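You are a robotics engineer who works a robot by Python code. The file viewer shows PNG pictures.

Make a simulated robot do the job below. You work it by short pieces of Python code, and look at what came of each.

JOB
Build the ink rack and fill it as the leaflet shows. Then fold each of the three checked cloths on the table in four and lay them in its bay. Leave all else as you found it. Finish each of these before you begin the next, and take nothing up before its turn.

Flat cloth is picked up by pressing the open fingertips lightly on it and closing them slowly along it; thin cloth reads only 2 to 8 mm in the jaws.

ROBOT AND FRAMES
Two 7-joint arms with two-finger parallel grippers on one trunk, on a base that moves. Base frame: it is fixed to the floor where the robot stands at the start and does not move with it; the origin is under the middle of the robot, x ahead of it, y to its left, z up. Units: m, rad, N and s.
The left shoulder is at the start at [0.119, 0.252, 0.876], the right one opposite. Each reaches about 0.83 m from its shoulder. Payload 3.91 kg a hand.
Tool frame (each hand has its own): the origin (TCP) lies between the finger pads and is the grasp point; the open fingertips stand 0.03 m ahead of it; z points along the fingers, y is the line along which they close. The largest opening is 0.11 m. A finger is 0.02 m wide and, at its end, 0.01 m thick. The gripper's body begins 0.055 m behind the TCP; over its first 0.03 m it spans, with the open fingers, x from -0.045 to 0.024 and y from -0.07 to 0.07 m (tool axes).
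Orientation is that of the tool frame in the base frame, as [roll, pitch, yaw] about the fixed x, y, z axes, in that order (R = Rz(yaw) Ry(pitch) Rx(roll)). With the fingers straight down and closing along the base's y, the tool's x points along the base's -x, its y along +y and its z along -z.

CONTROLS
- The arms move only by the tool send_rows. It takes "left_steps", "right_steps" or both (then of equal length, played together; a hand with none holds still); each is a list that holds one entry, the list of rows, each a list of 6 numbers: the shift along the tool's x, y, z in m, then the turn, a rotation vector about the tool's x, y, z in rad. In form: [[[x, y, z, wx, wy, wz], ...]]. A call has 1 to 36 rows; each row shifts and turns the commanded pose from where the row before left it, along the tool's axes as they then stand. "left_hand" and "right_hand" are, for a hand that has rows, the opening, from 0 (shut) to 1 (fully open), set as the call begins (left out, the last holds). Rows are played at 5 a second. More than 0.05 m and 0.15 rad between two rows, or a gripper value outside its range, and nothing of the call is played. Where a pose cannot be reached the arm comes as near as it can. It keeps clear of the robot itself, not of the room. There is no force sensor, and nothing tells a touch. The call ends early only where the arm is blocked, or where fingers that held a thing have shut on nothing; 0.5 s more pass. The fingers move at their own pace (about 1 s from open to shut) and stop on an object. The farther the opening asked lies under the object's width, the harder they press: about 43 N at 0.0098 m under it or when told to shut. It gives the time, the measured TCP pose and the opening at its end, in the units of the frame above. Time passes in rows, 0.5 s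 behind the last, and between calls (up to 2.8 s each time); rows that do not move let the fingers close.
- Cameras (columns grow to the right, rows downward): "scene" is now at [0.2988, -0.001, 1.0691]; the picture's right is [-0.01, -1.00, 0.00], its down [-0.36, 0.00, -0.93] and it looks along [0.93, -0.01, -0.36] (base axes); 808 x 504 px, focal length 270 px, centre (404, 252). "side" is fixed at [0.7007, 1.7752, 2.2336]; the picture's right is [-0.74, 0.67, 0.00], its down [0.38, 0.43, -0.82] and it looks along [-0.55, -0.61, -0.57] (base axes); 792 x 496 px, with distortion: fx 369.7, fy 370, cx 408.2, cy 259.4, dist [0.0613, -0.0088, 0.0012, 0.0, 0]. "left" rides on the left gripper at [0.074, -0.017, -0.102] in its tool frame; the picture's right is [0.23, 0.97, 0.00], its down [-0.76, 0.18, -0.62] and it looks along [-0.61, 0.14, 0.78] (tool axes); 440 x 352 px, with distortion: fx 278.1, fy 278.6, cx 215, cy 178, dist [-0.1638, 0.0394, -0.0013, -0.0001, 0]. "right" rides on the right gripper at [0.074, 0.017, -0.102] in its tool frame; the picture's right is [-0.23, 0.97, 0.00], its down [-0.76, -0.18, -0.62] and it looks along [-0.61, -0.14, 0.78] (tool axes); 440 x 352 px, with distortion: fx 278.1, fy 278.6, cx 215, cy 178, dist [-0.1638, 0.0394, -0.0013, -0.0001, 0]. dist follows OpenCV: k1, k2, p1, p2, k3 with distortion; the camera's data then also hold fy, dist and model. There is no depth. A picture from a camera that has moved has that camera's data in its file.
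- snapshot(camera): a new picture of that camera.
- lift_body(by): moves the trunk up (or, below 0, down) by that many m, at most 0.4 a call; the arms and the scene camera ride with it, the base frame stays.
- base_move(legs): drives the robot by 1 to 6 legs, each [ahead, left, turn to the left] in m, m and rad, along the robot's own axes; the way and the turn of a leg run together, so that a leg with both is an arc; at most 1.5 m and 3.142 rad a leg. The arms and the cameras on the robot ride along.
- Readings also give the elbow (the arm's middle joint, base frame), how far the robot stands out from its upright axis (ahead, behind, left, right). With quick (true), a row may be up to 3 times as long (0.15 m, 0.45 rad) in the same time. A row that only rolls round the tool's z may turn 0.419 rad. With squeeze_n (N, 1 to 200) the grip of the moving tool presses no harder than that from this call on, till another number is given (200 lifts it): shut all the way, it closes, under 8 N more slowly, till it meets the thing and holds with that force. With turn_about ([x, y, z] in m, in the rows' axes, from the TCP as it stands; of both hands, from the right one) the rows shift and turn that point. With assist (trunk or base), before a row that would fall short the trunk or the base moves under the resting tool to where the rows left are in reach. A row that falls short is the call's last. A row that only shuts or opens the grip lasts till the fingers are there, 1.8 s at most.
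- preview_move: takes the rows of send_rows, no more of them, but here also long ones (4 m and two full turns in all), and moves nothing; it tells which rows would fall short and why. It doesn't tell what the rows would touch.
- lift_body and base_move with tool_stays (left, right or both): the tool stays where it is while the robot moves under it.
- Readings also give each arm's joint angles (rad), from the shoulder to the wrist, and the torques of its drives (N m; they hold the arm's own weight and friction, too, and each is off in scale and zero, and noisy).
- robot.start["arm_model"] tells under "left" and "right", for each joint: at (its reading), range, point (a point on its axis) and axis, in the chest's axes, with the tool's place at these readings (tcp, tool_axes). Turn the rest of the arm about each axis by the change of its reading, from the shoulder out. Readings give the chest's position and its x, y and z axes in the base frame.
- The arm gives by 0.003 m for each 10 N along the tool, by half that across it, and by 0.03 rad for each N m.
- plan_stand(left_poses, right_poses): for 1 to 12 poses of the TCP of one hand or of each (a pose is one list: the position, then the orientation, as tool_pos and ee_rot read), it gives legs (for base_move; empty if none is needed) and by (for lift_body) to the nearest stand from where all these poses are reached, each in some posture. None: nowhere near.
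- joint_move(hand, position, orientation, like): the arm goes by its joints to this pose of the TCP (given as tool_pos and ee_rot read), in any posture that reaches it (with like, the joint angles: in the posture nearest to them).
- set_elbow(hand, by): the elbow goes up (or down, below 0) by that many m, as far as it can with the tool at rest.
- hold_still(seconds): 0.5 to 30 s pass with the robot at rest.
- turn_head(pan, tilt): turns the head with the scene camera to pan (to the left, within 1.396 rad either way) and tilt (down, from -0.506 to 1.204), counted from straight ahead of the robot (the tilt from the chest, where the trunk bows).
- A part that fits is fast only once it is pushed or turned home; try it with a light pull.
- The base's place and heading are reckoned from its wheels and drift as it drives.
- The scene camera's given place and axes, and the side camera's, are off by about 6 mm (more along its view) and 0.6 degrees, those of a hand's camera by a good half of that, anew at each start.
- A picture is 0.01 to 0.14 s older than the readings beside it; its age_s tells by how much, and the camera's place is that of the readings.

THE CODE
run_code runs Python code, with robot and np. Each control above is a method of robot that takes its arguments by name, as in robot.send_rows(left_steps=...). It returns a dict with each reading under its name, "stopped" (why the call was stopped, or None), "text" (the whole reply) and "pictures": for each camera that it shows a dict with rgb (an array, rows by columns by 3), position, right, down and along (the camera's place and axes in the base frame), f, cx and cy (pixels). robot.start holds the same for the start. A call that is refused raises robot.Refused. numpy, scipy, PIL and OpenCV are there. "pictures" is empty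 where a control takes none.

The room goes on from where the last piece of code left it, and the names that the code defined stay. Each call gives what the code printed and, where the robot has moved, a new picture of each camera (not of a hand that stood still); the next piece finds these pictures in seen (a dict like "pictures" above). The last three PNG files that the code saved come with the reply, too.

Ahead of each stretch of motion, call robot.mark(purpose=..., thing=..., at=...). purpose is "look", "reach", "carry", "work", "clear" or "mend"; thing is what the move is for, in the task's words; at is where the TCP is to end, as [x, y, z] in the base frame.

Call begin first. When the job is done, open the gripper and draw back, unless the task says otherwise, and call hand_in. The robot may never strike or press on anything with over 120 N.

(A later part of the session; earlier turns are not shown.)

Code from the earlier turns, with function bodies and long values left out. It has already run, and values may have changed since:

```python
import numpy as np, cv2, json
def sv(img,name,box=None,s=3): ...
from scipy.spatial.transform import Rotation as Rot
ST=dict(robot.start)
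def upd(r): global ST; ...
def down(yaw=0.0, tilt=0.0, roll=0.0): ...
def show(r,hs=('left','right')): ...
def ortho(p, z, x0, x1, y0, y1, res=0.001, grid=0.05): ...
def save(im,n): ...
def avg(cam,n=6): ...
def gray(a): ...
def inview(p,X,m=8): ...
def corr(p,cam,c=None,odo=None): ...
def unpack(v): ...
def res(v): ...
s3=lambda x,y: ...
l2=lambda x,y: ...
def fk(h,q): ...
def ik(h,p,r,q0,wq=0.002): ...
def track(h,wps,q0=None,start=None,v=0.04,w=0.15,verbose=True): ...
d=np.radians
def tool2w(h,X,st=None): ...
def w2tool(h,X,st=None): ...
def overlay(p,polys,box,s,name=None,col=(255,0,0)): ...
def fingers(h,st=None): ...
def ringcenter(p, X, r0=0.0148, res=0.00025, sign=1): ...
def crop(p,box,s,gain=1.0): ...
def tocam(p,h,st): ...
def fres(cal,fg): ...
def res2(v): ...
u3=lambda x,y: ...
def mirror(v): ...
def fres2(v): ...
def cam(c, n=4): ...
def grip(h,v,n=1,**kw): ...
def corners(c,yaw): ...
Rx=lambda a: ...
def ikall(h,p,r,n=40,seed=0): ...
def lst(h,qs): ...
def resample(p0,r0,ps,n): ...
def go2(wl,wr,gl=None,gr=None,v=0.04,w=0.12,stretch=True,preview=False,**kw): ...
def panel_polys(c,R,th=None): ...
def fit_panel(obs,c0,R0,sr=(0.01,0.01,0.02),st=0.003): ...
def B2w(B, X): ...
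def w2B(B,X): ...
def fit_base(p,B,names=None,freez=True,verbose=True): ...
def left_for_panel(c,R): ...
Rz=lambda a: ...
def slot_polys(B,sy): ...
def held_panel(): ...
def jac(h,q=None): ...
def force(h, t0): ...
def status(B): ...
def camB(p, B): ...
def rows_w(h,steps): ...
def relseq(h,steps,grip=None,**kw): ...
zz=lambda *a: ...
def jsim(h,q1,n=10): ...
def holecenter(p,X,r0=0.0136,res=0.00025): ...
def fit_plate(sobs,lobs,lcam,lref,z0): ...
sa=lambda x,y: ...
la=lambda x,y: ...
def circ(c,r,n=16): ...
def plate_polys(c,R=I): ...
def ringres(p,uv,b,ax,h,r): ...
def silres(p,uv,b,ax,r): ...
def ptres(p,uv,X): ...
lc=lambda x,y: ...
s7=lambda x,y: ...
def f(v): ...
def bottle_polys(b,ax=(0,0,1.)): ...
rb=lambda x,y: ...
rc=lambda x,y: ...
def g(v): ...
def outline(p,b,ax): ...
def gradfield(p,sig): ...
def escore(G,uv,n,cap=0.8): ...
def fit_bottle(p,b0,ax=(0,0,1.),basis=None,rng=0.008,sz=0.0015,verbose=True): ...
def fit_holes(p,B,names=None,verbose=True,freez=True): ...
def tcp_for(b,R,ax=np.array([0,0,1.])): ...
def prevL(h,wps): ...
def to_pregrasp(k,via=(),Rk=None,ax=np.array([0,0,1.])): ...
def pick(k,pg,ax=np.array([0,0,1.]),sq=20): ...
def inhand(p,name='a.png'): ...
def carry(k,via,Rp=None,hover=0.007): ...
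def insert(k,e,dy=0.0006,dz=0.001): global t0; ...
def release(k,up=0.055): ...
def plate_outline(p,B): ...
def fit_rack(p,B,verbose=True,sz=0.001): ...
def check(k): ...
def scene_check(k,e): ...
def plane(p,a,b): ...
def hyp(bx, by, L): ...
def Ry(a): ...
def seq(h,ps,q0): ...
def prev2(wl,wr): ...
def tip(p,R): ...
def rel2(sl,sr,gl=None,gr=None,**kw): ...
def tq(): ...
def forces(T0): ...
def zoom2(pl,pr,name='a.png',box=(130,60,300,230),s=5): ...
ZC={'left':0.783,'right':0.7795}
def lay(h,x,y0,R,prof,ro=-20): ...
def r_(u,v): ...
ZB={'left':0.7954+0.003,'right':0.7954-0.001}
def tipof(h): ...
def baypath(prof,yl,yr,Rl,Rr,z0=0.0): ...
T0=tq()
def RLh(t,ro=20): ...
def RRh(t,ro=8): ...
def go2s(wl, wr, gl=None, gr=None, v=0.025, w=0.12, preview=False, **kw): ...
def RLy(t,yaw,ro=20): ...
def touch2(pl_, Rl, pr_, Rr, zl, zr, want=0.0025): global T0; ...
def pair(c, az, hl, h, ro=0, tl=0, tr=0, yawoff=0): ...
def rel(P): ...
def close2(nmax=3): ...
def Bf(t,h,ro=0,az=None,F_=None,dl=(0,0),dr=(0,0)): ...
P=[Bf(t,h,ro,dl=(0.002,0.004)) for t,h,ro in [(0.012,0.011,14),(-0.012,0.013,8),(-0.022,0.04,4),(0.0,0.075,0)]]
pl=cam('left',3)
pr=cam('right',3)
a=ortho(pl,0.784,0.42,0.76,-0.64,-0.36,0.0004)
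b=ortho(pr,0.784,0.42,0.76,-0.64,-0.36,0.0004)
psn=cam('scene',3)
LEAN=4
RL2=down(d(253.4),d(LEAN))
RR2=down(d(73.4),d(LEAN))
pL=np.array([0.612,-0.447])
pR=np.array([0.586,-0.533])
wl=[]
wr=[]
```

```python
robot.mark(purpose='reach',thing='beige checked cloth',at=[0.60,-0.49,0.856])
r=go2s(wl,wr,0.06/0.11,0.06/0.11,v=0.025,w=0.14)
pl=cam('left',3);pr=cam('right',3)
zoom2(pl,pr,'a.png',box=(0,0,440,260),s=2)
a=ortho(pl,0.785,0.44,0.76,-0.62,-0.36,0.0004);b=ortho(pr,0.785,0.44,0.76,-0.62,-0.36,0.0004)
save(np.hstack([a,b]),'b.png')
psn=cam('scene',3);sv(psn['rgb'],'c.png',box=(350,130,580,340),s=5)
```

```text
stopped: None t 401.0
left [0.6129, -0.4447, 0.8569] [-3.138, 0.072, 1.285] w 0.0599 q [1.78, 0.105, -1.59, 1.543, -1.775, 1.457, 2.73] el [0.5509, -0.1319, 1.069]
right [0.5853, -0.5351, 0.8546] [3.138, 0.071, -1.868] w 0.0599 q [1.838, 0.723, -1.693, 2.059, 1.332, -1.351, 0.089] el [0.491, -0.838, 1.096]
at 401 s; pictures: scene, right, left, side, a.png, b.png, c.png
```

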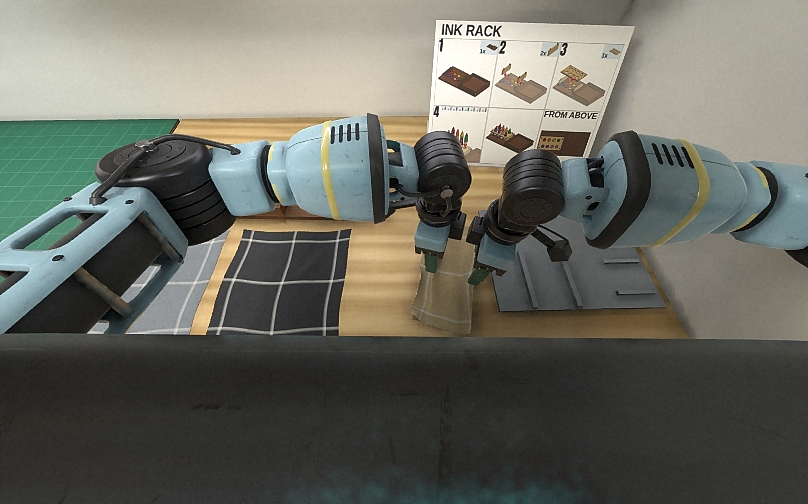

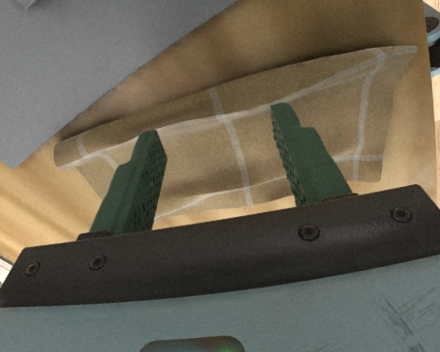

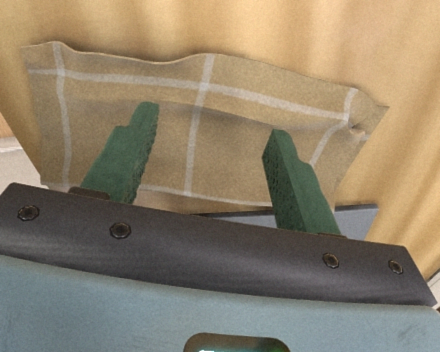

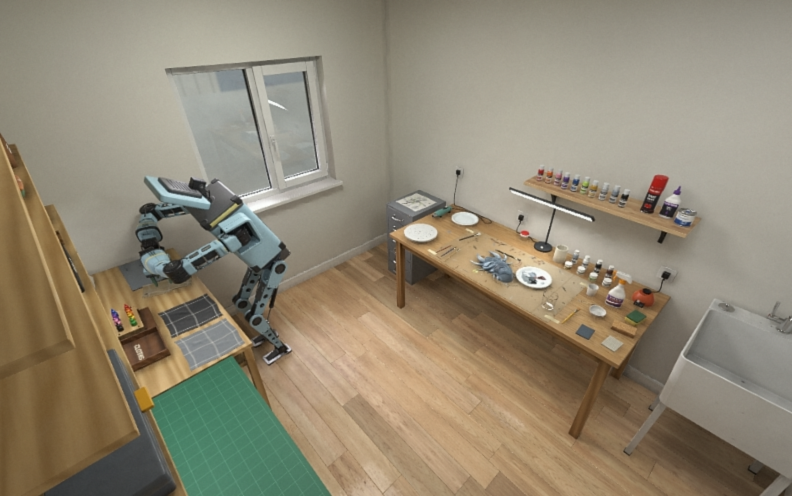

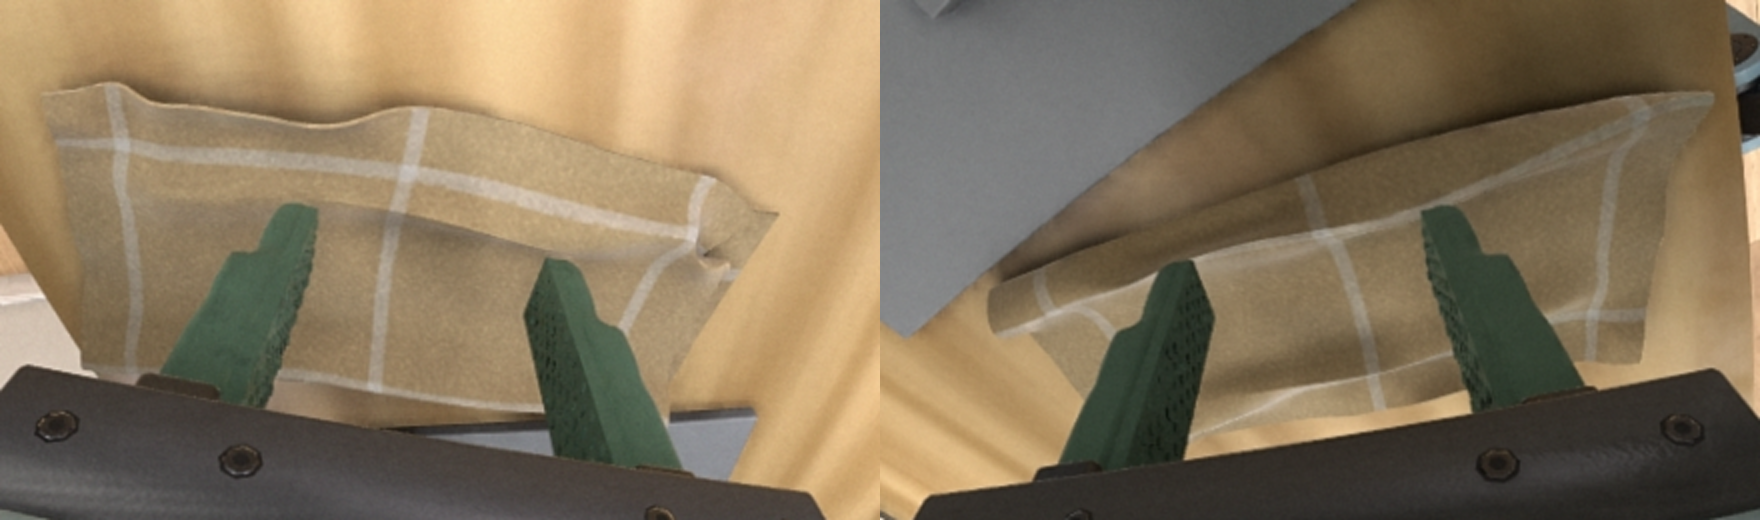

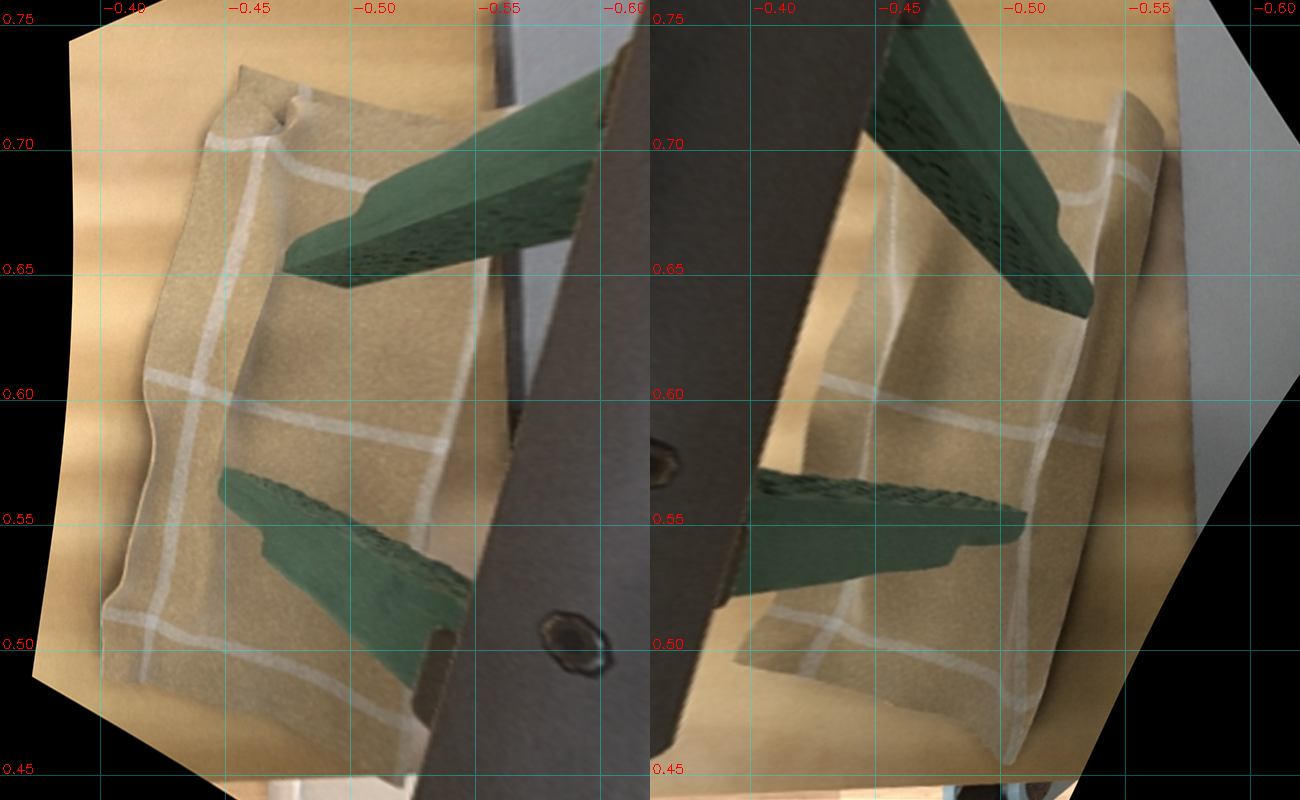

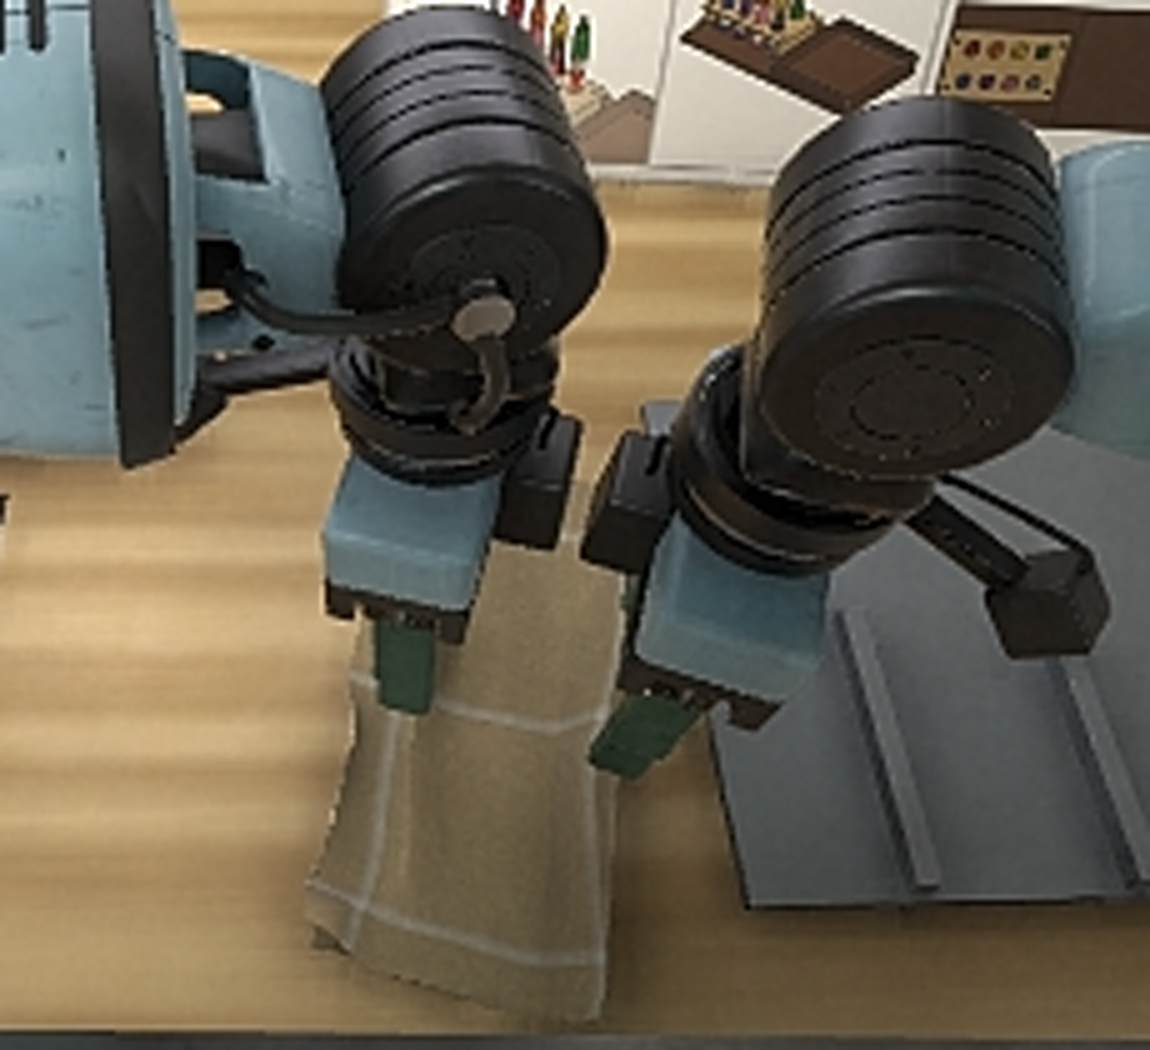

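```python
RL2=down(d(253.4),d(4));RR2=down(d(73.4),d(7))
pL=np.array([0.6085,-0.449]);pR=np.array([0.587,-0.5285])
robot.mark(purpose='reach',thing='beige checked cloth',at=[0.598,-0.489,0.813])
lag=touch2(pL,RL2,pR,RR2,ZC['left']+0.001,ZC['right']+0.003)
pl=cam('left',2);pr=cam('right',2)
zoom2(pl,pr,'a.png',box=(0,0,440,260),s=2)
```

```text
stopped: None t 401.9
left [0.6088, -0.4469, 0.8184] [-3.136, 0.072, 1.283] w 0.0599 q [1.721, 0.091, -1.632, 1.506, -1.829, 1.405, 2.717] el [0.5449, -0.136, 1.0481]
right [0.5865, -0.5314, 0.8161] [3.14, 0.12, -1.857] w 0.0599 q [1.754, 0.724, -1.716, 2.021, 1.241, -1.257, 0.059] el [0.485, -0.8391, 1.074]
stopped: None t 402.7
left [0.6088, -0.447, 0.814] [-3.14, 0.072, 1.283] w 0.0599 q [1.714, 0.091, -1.635, 1.501, -1.84, 1.396, 2.717] el [0.5441, -0.136, 1.0461]
right [0.586, -0.5313, 0.8107] [3.142, 0.12, -1.857] w 0.0599 q [1.744, 0.721, -1.719, 2.012, 1.229, -1.248, 0.059] el [0.485, -0.838, 1.071]
left F [-0.9  1.3 -3.3 -0.3 -0.1 -0. ]
right F [-1.8 -1.2 -2.5  0.3 -0.4 -0.1]
{'left': 0.0021, 'right': 0.0011} [ 0.6081 -0.4491  0.7841] [ 0.587  -0.5279  0.7809]
at 403 s; pictures: scene, right, left, side, a.png
```

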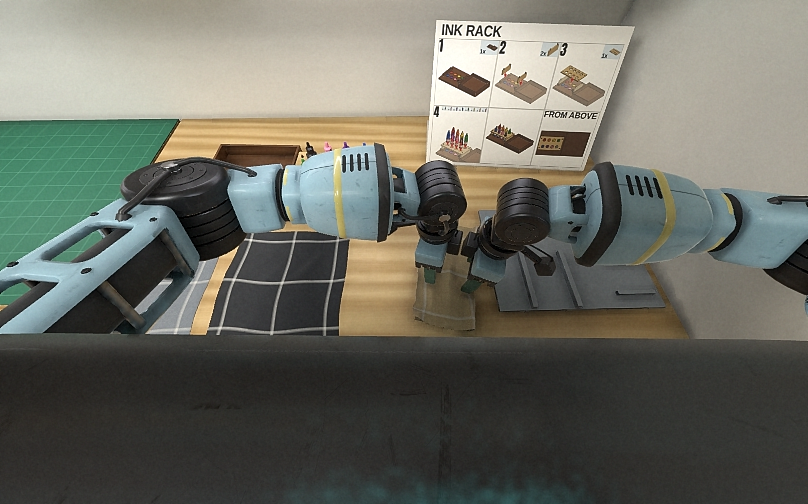

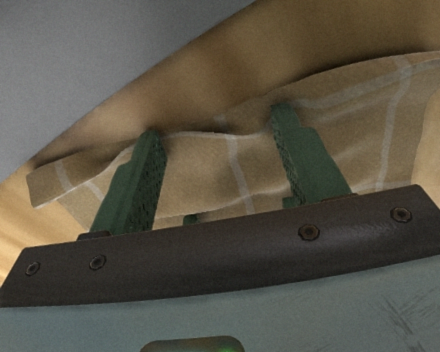

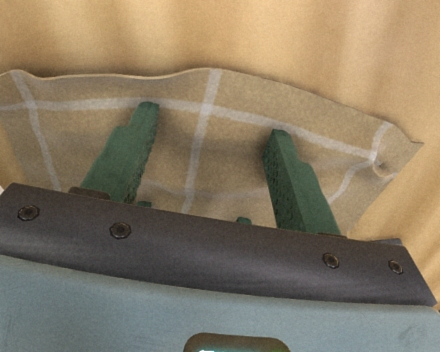

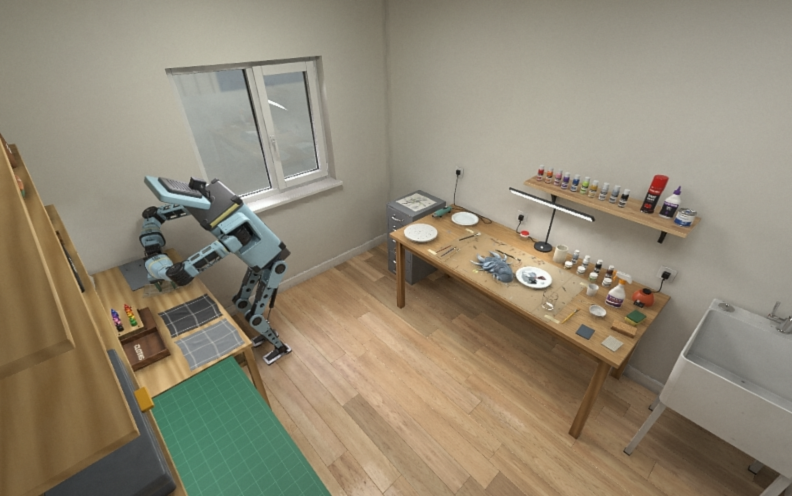

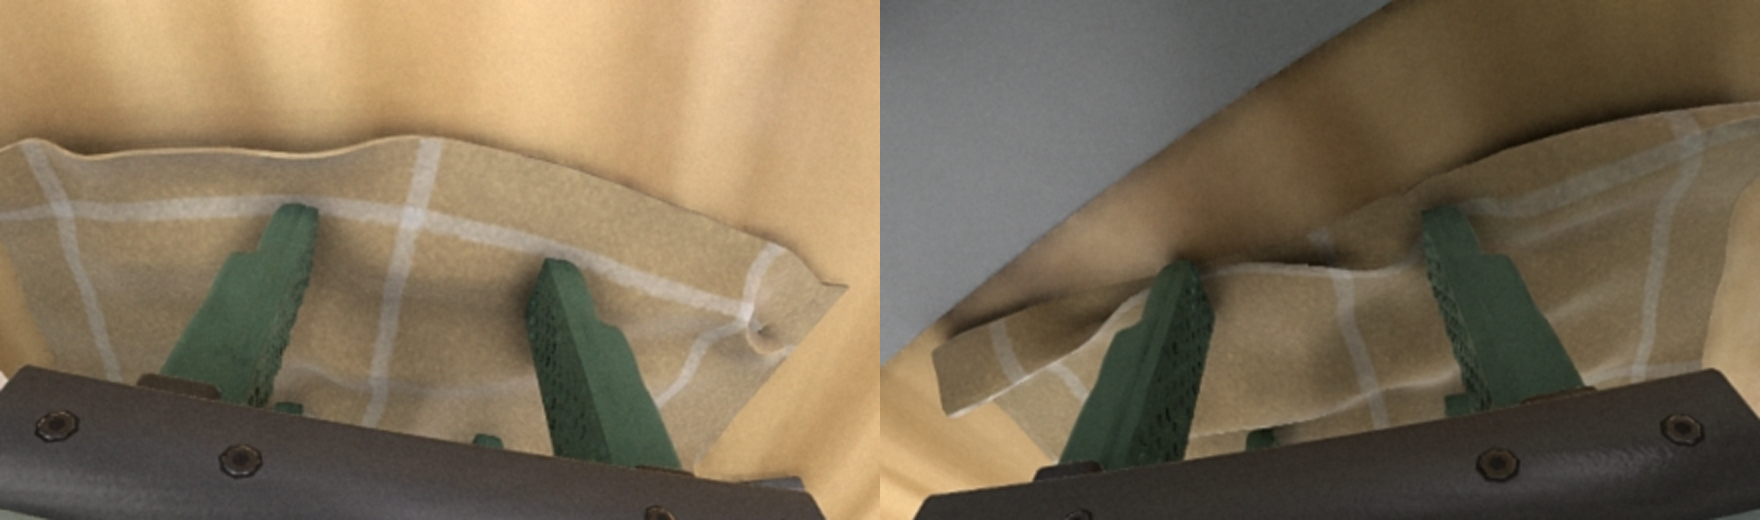

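```python
rel2(zz(-0.003),zz(-0.004));forces(T0)
robot.mark(purpose='work',thing='beige checked cloth',at=[0.598,-0.489,0.813])
r=rel2([[0,0,0]]*8,[[0,0,0]]*8,0,0,squeeze_n=7)
pl=cam('left',2);pr=cam('right',2)
zoom2(pl,pr,'a.png',box=(0,0,440,260),s=2)
```

```text
stopped: None t 403.3
left [0.6086, -0.4472, 0.8138] [3.138, 0.07, 1.278] w 0.0599 q [1.712, 0.089, -1.637, 1.501, -1.843, 1.395, 2.714] el [0.544, -0.1371, 1.0459]
right [0.5859, -0.5313, 0.8104] [-3.138, 0.12, -1.857] w 0.0599 q [1.74, 0.721, -1.719, 2.011, 1.223, -1.248, 0.059] el [0.4851, -0.838, 1.07]
left F [  0.7  -0.1 -11.2  -0.3   0.1  -0.1]
right F [  0.7   2.4 -10.   -0.2   0.1  -0. ]
stopped: None t 408.9
left [0.6084, -0.4474, 0.8139] [3.135, 0.072, 1.276] w 0.0123 q [1.712, 0.091, -1.637, 1.504, -1.848, 1.393, 2.714] el [0.544, -0.1359, 1.0461]
right [0.586, -0.5312, 0.8106] [-3.138, 0.126, -1.855] w 0.0076 q [1.754, 0.721, -1.737, 2.012, 1.23, -1.23, 0.059] el [0.4849, -0.8379, 1.074]
at 409 s; pictures: scene, right, left, side, a.png
```

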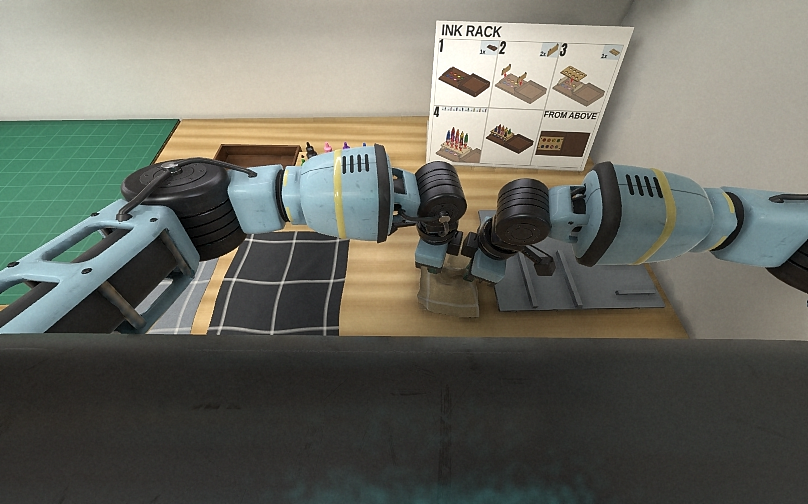

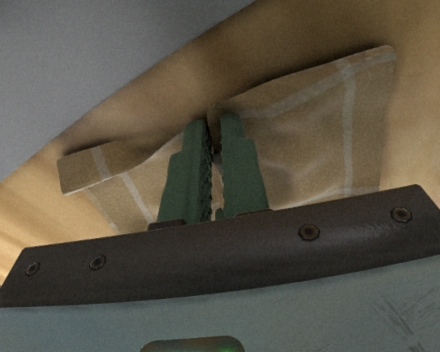

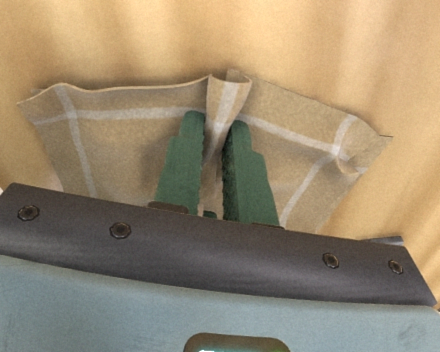

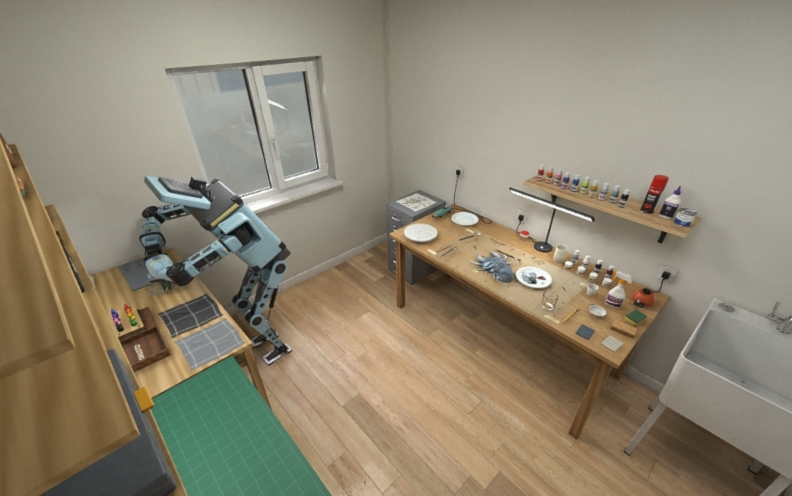

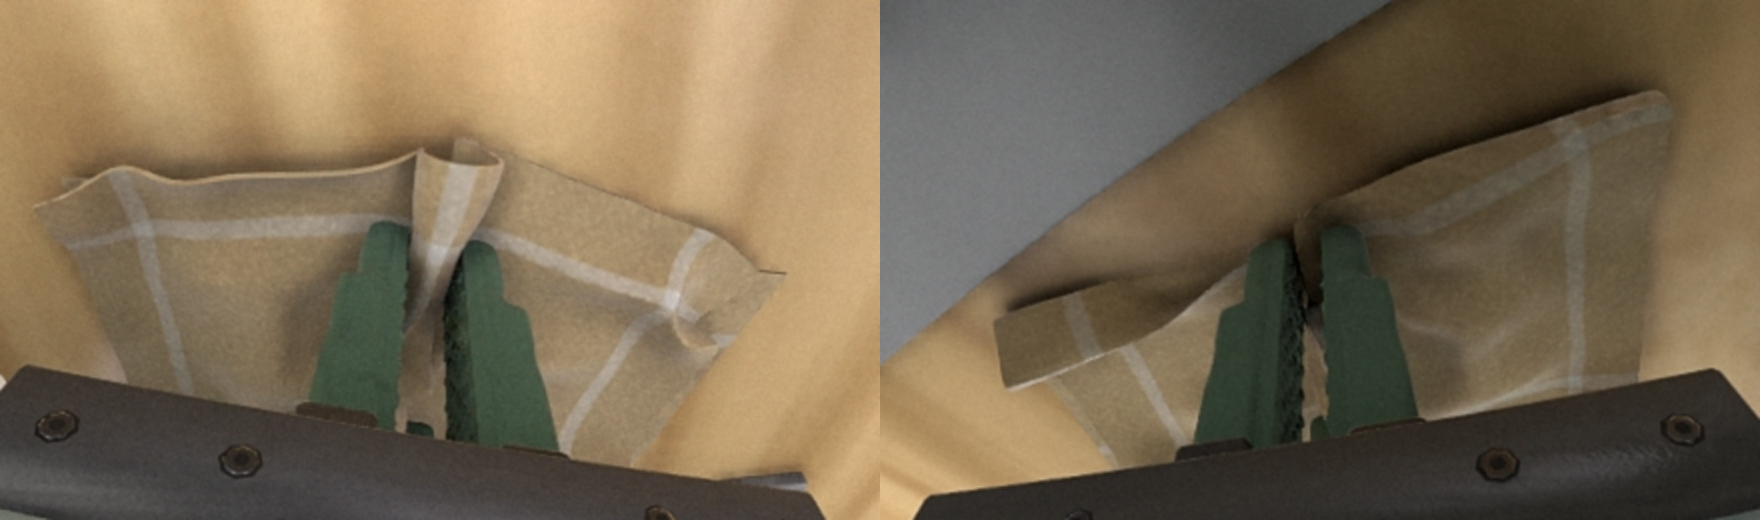

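```python
r=rel2([[0,0,0]]*2,[[0,0,0]]*2,0,0,squeeze_n=25)
robot.mark(purpose='carry',thing='beige checked cloth',at=[0.598,-0.48,0.97])
wl=[tip([pL[0],pL[1],ZC['left']+0.03],RL2)+(0.012,),tip([pL[0]+0.003,pL[1]+0.012,ZC['left']+0.16],RL2)]
wr=[tip([pR[0],pR[1],ZC['right']+0.03],RR2)+(0.012,),tip([pR[0]+0.003,pR[1]+0.012,ZC['right']+0.16],RR2)]
r=go2s(wl,wr,v=0.022)
pl=cam('left',3);pr=cam('right',3)
zoom2(pl,pr,'a.png',box=(90,30,350,260),s=3.3)
psn=cam('scene',3);sv(psn['rgb'],'b.png',box=(380,170,540,320),s=7)
p=avg('side',4);sv(p['rgb'],'c.png',box=(105,235,225,325),s=10)
```

```text
stopped: None t 409.8
left [0.6077, -0.4474, 0.814] [3.14, 0.071, 1.281] w 0.0034 q [1.71, 0.089, -1.635, 1.503, -1.843, 1.395, 2.717] el [0.5441, -0.1359, 1.045]
right [0.5859, -0.5314, 0.8106] [-3.136, 0.129, -1.854] w 0.0045 q [1.754, 0.724, -1.737, 2.016, 1.225, -1.227, 0.061] el [0.485, -0.8392, 1.0728]
stopped: None t 412.0
left [0.613, -0.435, 0.9684] [3.138, 0.071, 1.278] w 0.0036 q [1.929, 0.136, -1.442, 1.628, -1.628, 1.625, 2.759] el [0.5589, -0.121, 1.1231]
right [0.5902, -0.5188, 0.9655] [-3.142, 0.124, -1.859] w 0.0042 q [2.009, 0.721, -1.545, 2.101, 1.564, -1.47, 0.099] el [0.4958, -0.8371, 1.1471]
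at 414 s; pictures: scene, right, left, side, a.png, b.png, c.png
```

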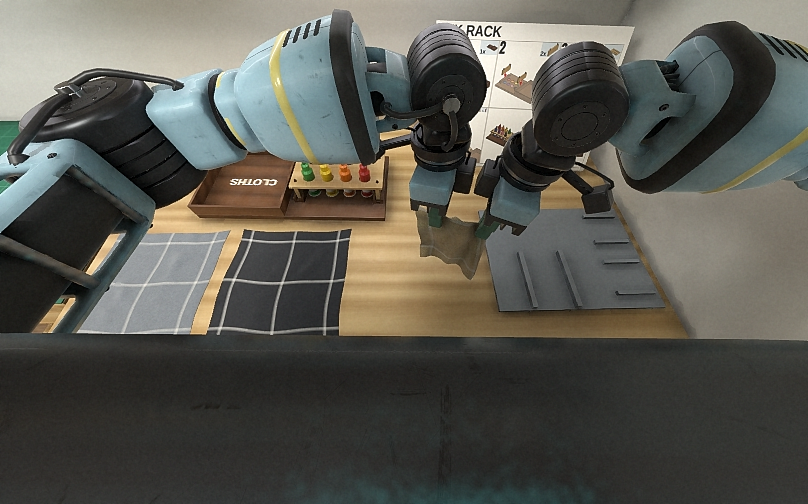

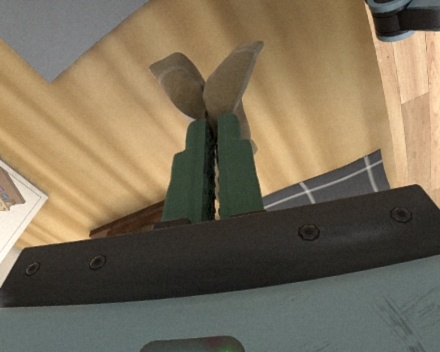

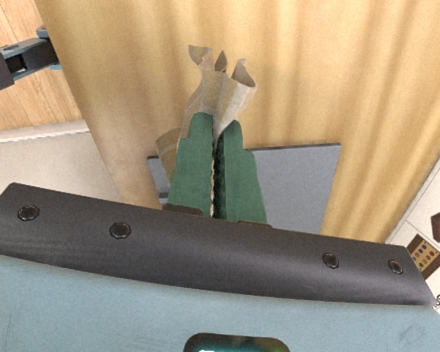

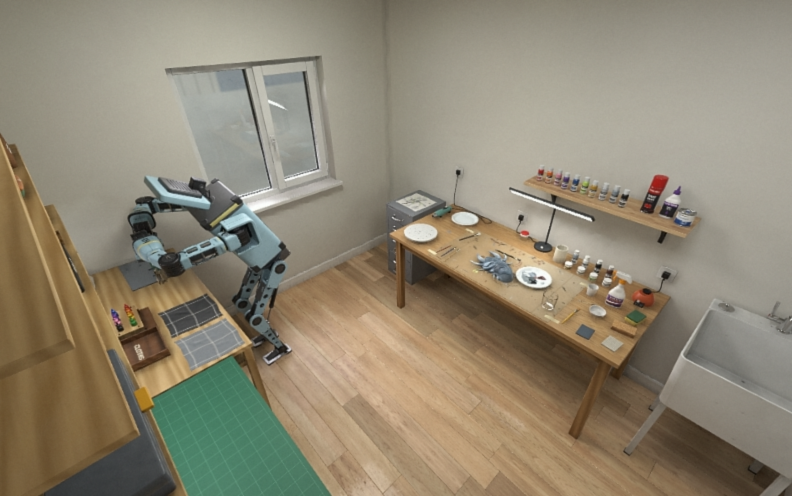

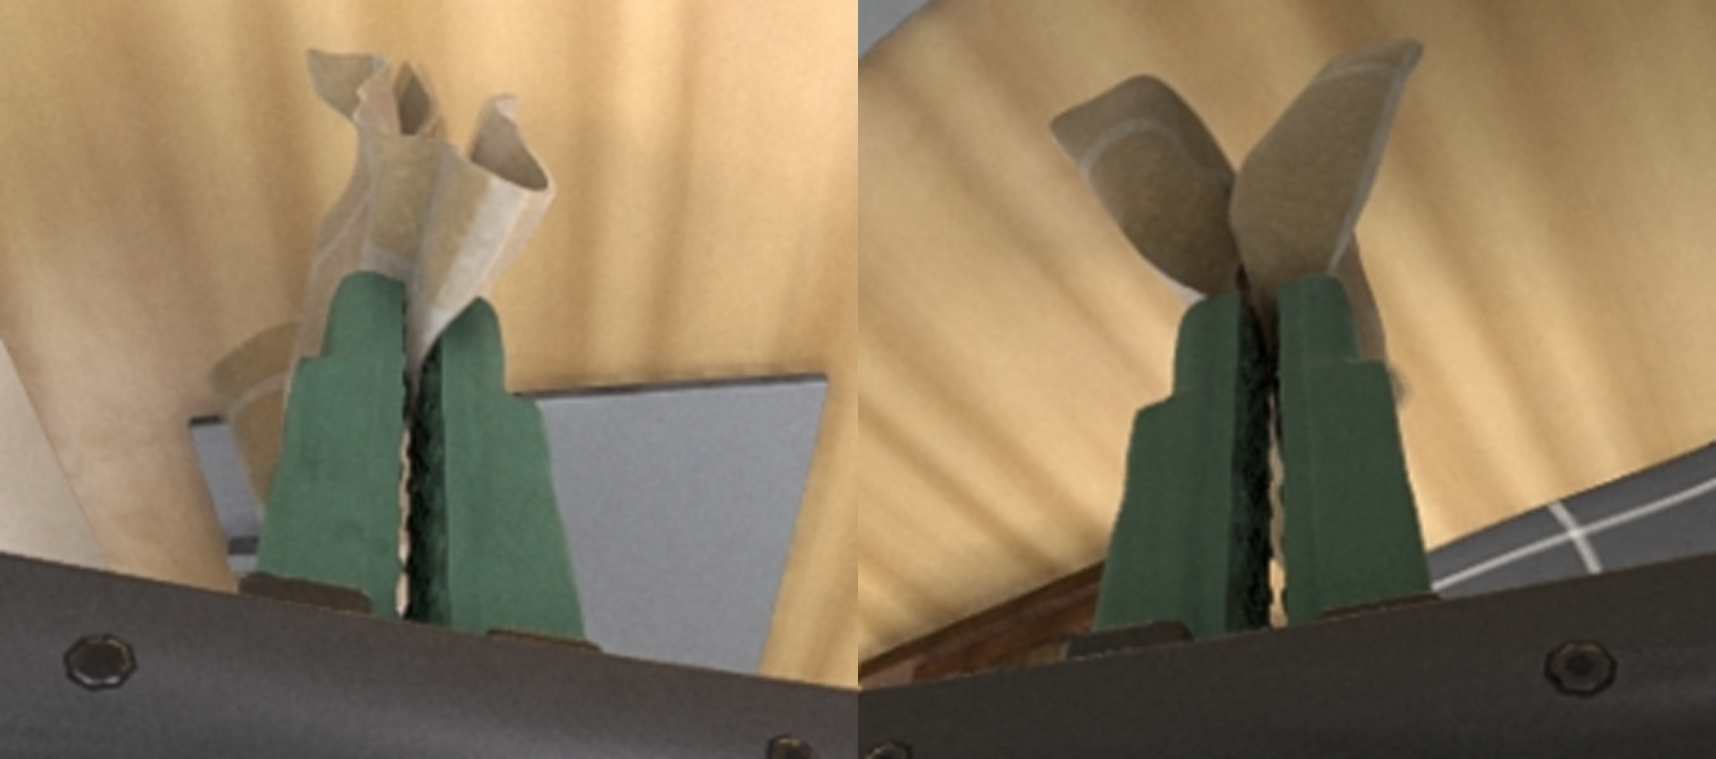

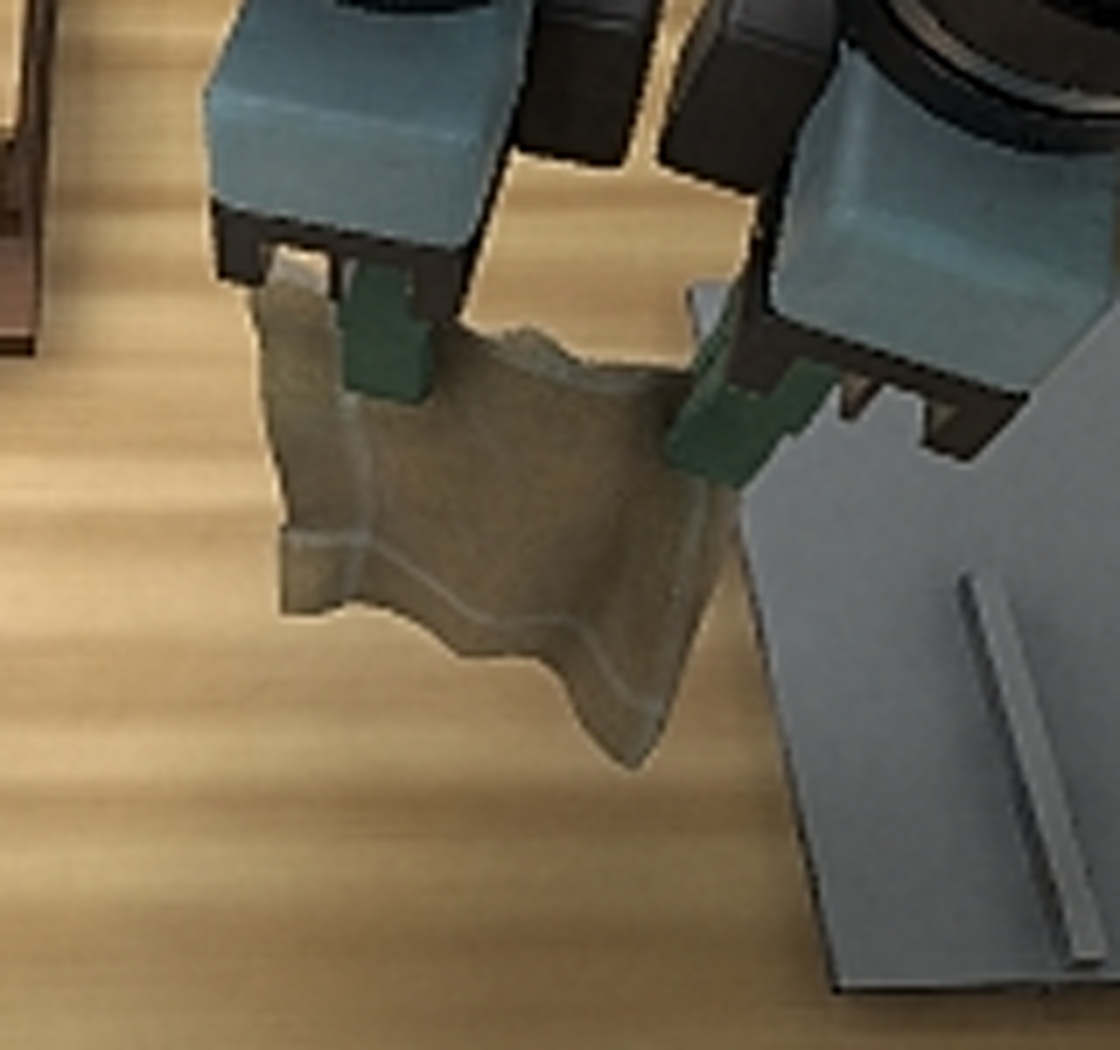

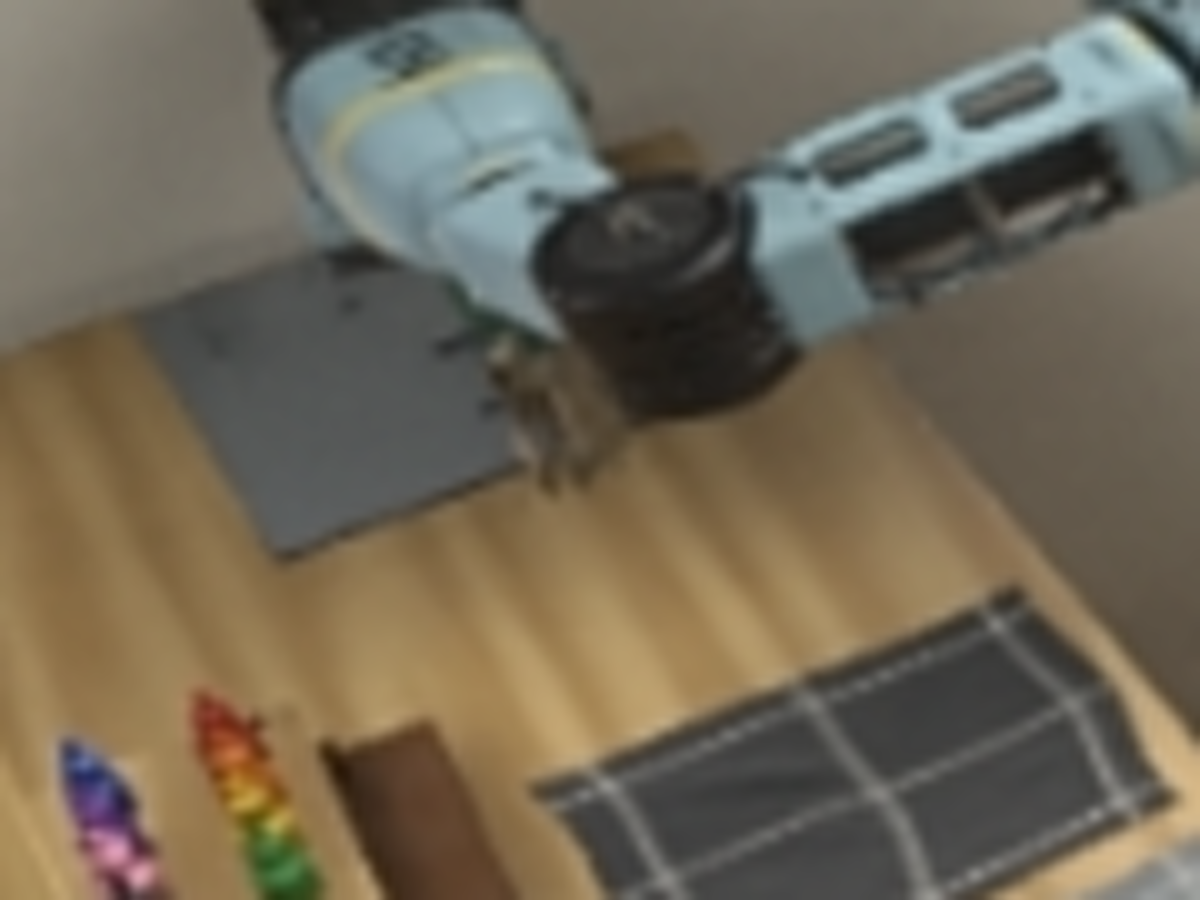

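```python
robot.mark(purpose='carry',thing='beige checked cloth',at=[0.657,-0.187,0.967])
r=upd(robot.base_move(legs=[[0.056,0.29,0]]));show(r);print({k:v for k,v in ST.items() if 'base' in k})
psn=cam('scene',3);save(ortho(psn,0.824,0.66,1.0,-0.25,0.2,0.0005),'a.png')
```

```text
stopped: None t 416.8
left [0.6705, -0.1507, 0.9683] [3.138, 0.071, 1.278] w 0.0036 q [1.929, 0.136, -1.442, 1.628, -1.628, 1.625, 2.761] el [0.6169, 0.164, 1.1229]
right [0.6482, -0.2348, 0.9653] [-3.142, 0.124, -1.86] w 0.0045 q [2.009, 0.721, -1.545, 2.101, 1.564, -1.47, 0.098] el [0.5539, -0.552, 1.1469]
{}
at 417 s; pictures: scene, right, left, side, a.png
```

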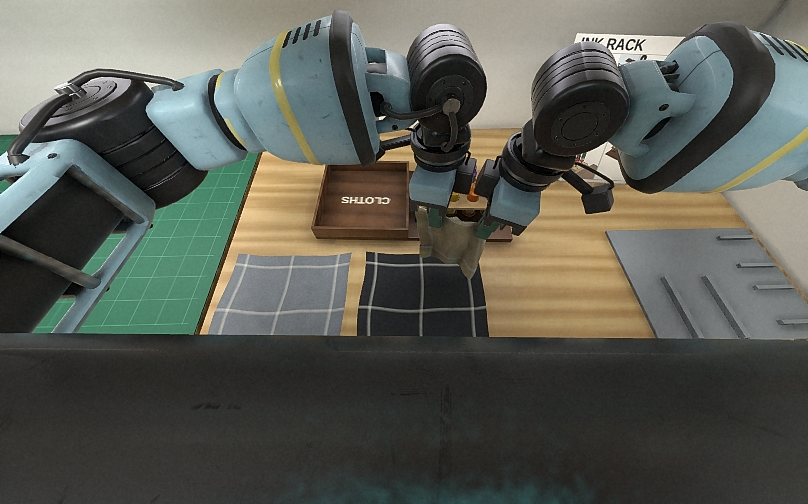

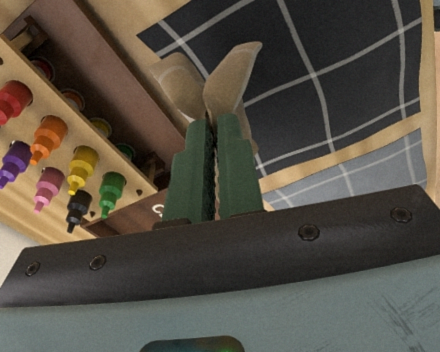

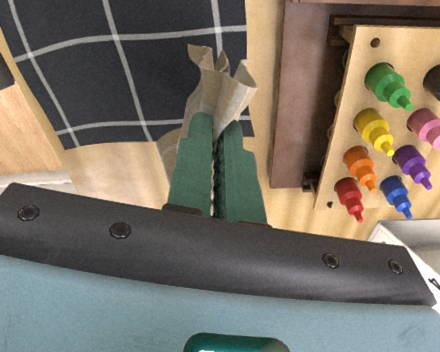

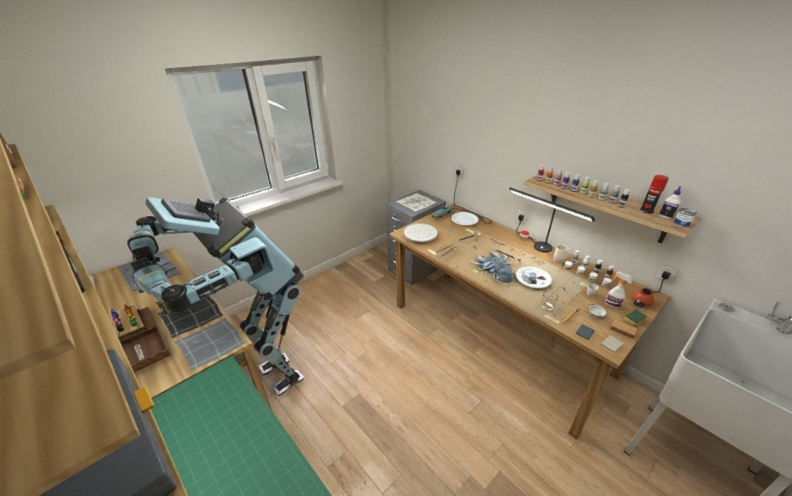

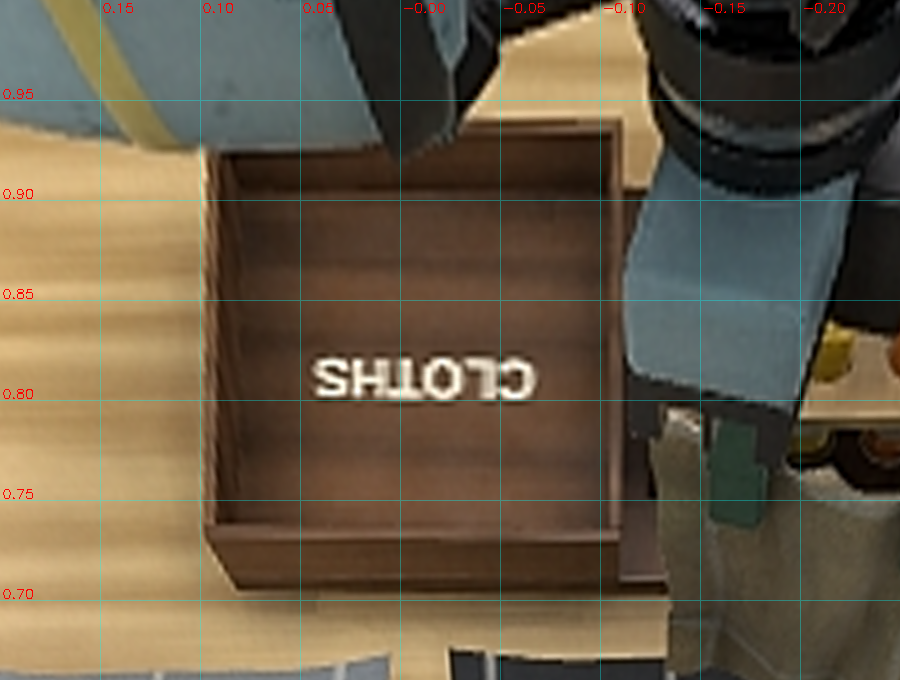

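```python
def two(x,y,hh,az,t,hs,ll,lr,st=None,z=ZB):
    e=np.array([np.cos(d(az)),np.sin(d(az)),0]);c=np.array([x,y,0.]);Rt=Rot.from_rotvec(-e*d(t))
    a=tip(c+e*hs+[0,0,z['left']+hh],Rt*down(d(az+180),d(ll)));b=tip(c-e*hs+[0,0,z['right']+hh],Rt*down(d(az),d(lr)))
    return (a+(st,),b+(st,)) if st else (a,b)
def gop(P,**k): return go2s([p[0] for p in P],[p[1] for p in P],**k)
print(ZB,ZC,tipof('left'),tipof('right'));dv=tipof('left')-tipof('right');print(np.linalg.norm(dv[:2]),np.degrees(np.arctan2(dv[1],dv[0])))
HS=0.0411;YC=-0.007
carry=[(0.68,-0.07,0.165,79,10),(0.75,-0.015,0.175,85,24),(0.83,YC,0.17,88,32),(0.895,YC,0.15,88,35)]
layp=[(0.914,0.14,35),(0.915,0.116,35),(0.89,0.104,35),(0.86,0.092,35),(0.828,0.066,34),(0.806,0.042,33),(0.793,0.021,32)]
Pc=[two(x,y,h,az,t,HS,4,7) for x,y,h,az,t in carry];Pl=[two(x,YC,h,88,t,HS,4,7) for x,h,t in layp]
print(Pc[-1][0][1].apply([0,0,1]))
r=gop(Pc+Pl,v=0.025,preview=True)
```

```text
{'left': 0.7984, 'right': 0.7944} {'left': 0.783, 'right': 0.7795} [ 0.67   -0.1528  0.9384] [ 0.6492 -0.2312  0.9355]
0.08116655921679443 75.19357298339544
[ 0.5694 -0.0897 -0.8172]
28 every row is in reach
at 418 s; pictures: scene, side
```

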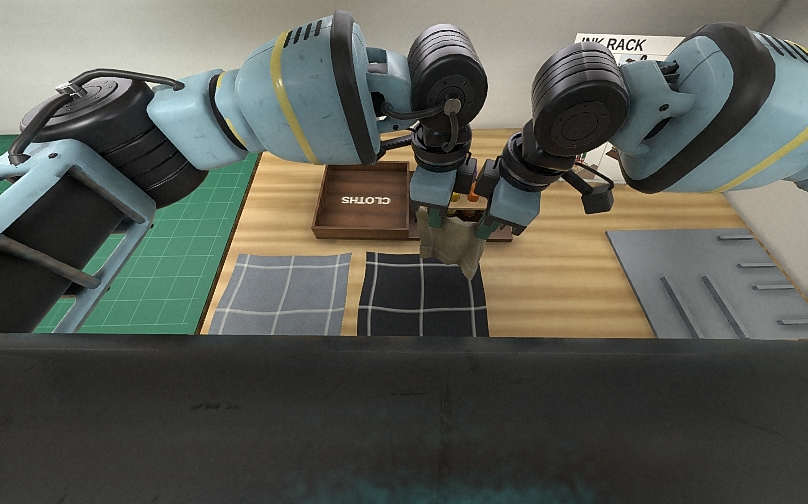

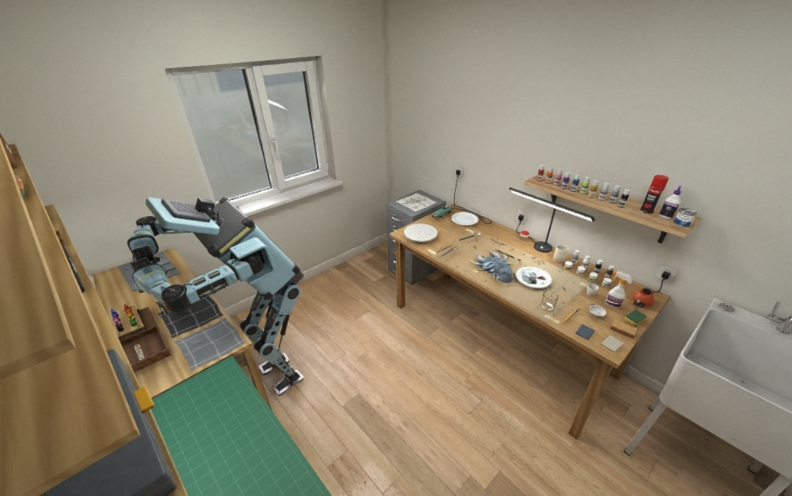

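```python
robot.mark(purpose='carry',thing='beige checked cloth',at=[0.878,YC,0.97])
r=gop(Pc,v=0.028)
def look(box=(60,30,380,260),s=2.7,sb=(300,130,460,270)):
    global pl,pr,psn
    pl=cam('left',3);pr=cam('right',3);psn=cam('scene',3)
    zoom2(pl,pr,'a.png',box=box,s=s);sv(psn['rgb'],'b.png',box=sb,s=7)
look()
p=avg('side',4);sv(p['rgb'],'c.png',box=(95,290,195,380),s=11)
```

```text
stopped: None t 421.6
left [0.8793, 0.0381, 0.9726] [2.533, 0.061, 1.492] w 0.0036 q [1.892, 0.553, -1.449, 1.564, -2.15, 1.223, 2.585] el [0.5809, 0.298, 1.114]
right [0.8762, -0.0503, 0.9692] [-2.529, 0.098, -1.54] w 0.0039 q [2.044, 0.035, -1.691, 1.199, 1.08, -1.159, -0.265] el [0.6181, -0.3369, 1.1531]
at 423 s; pictures: scene, right, left, side, a.png, b.png, c.png
```

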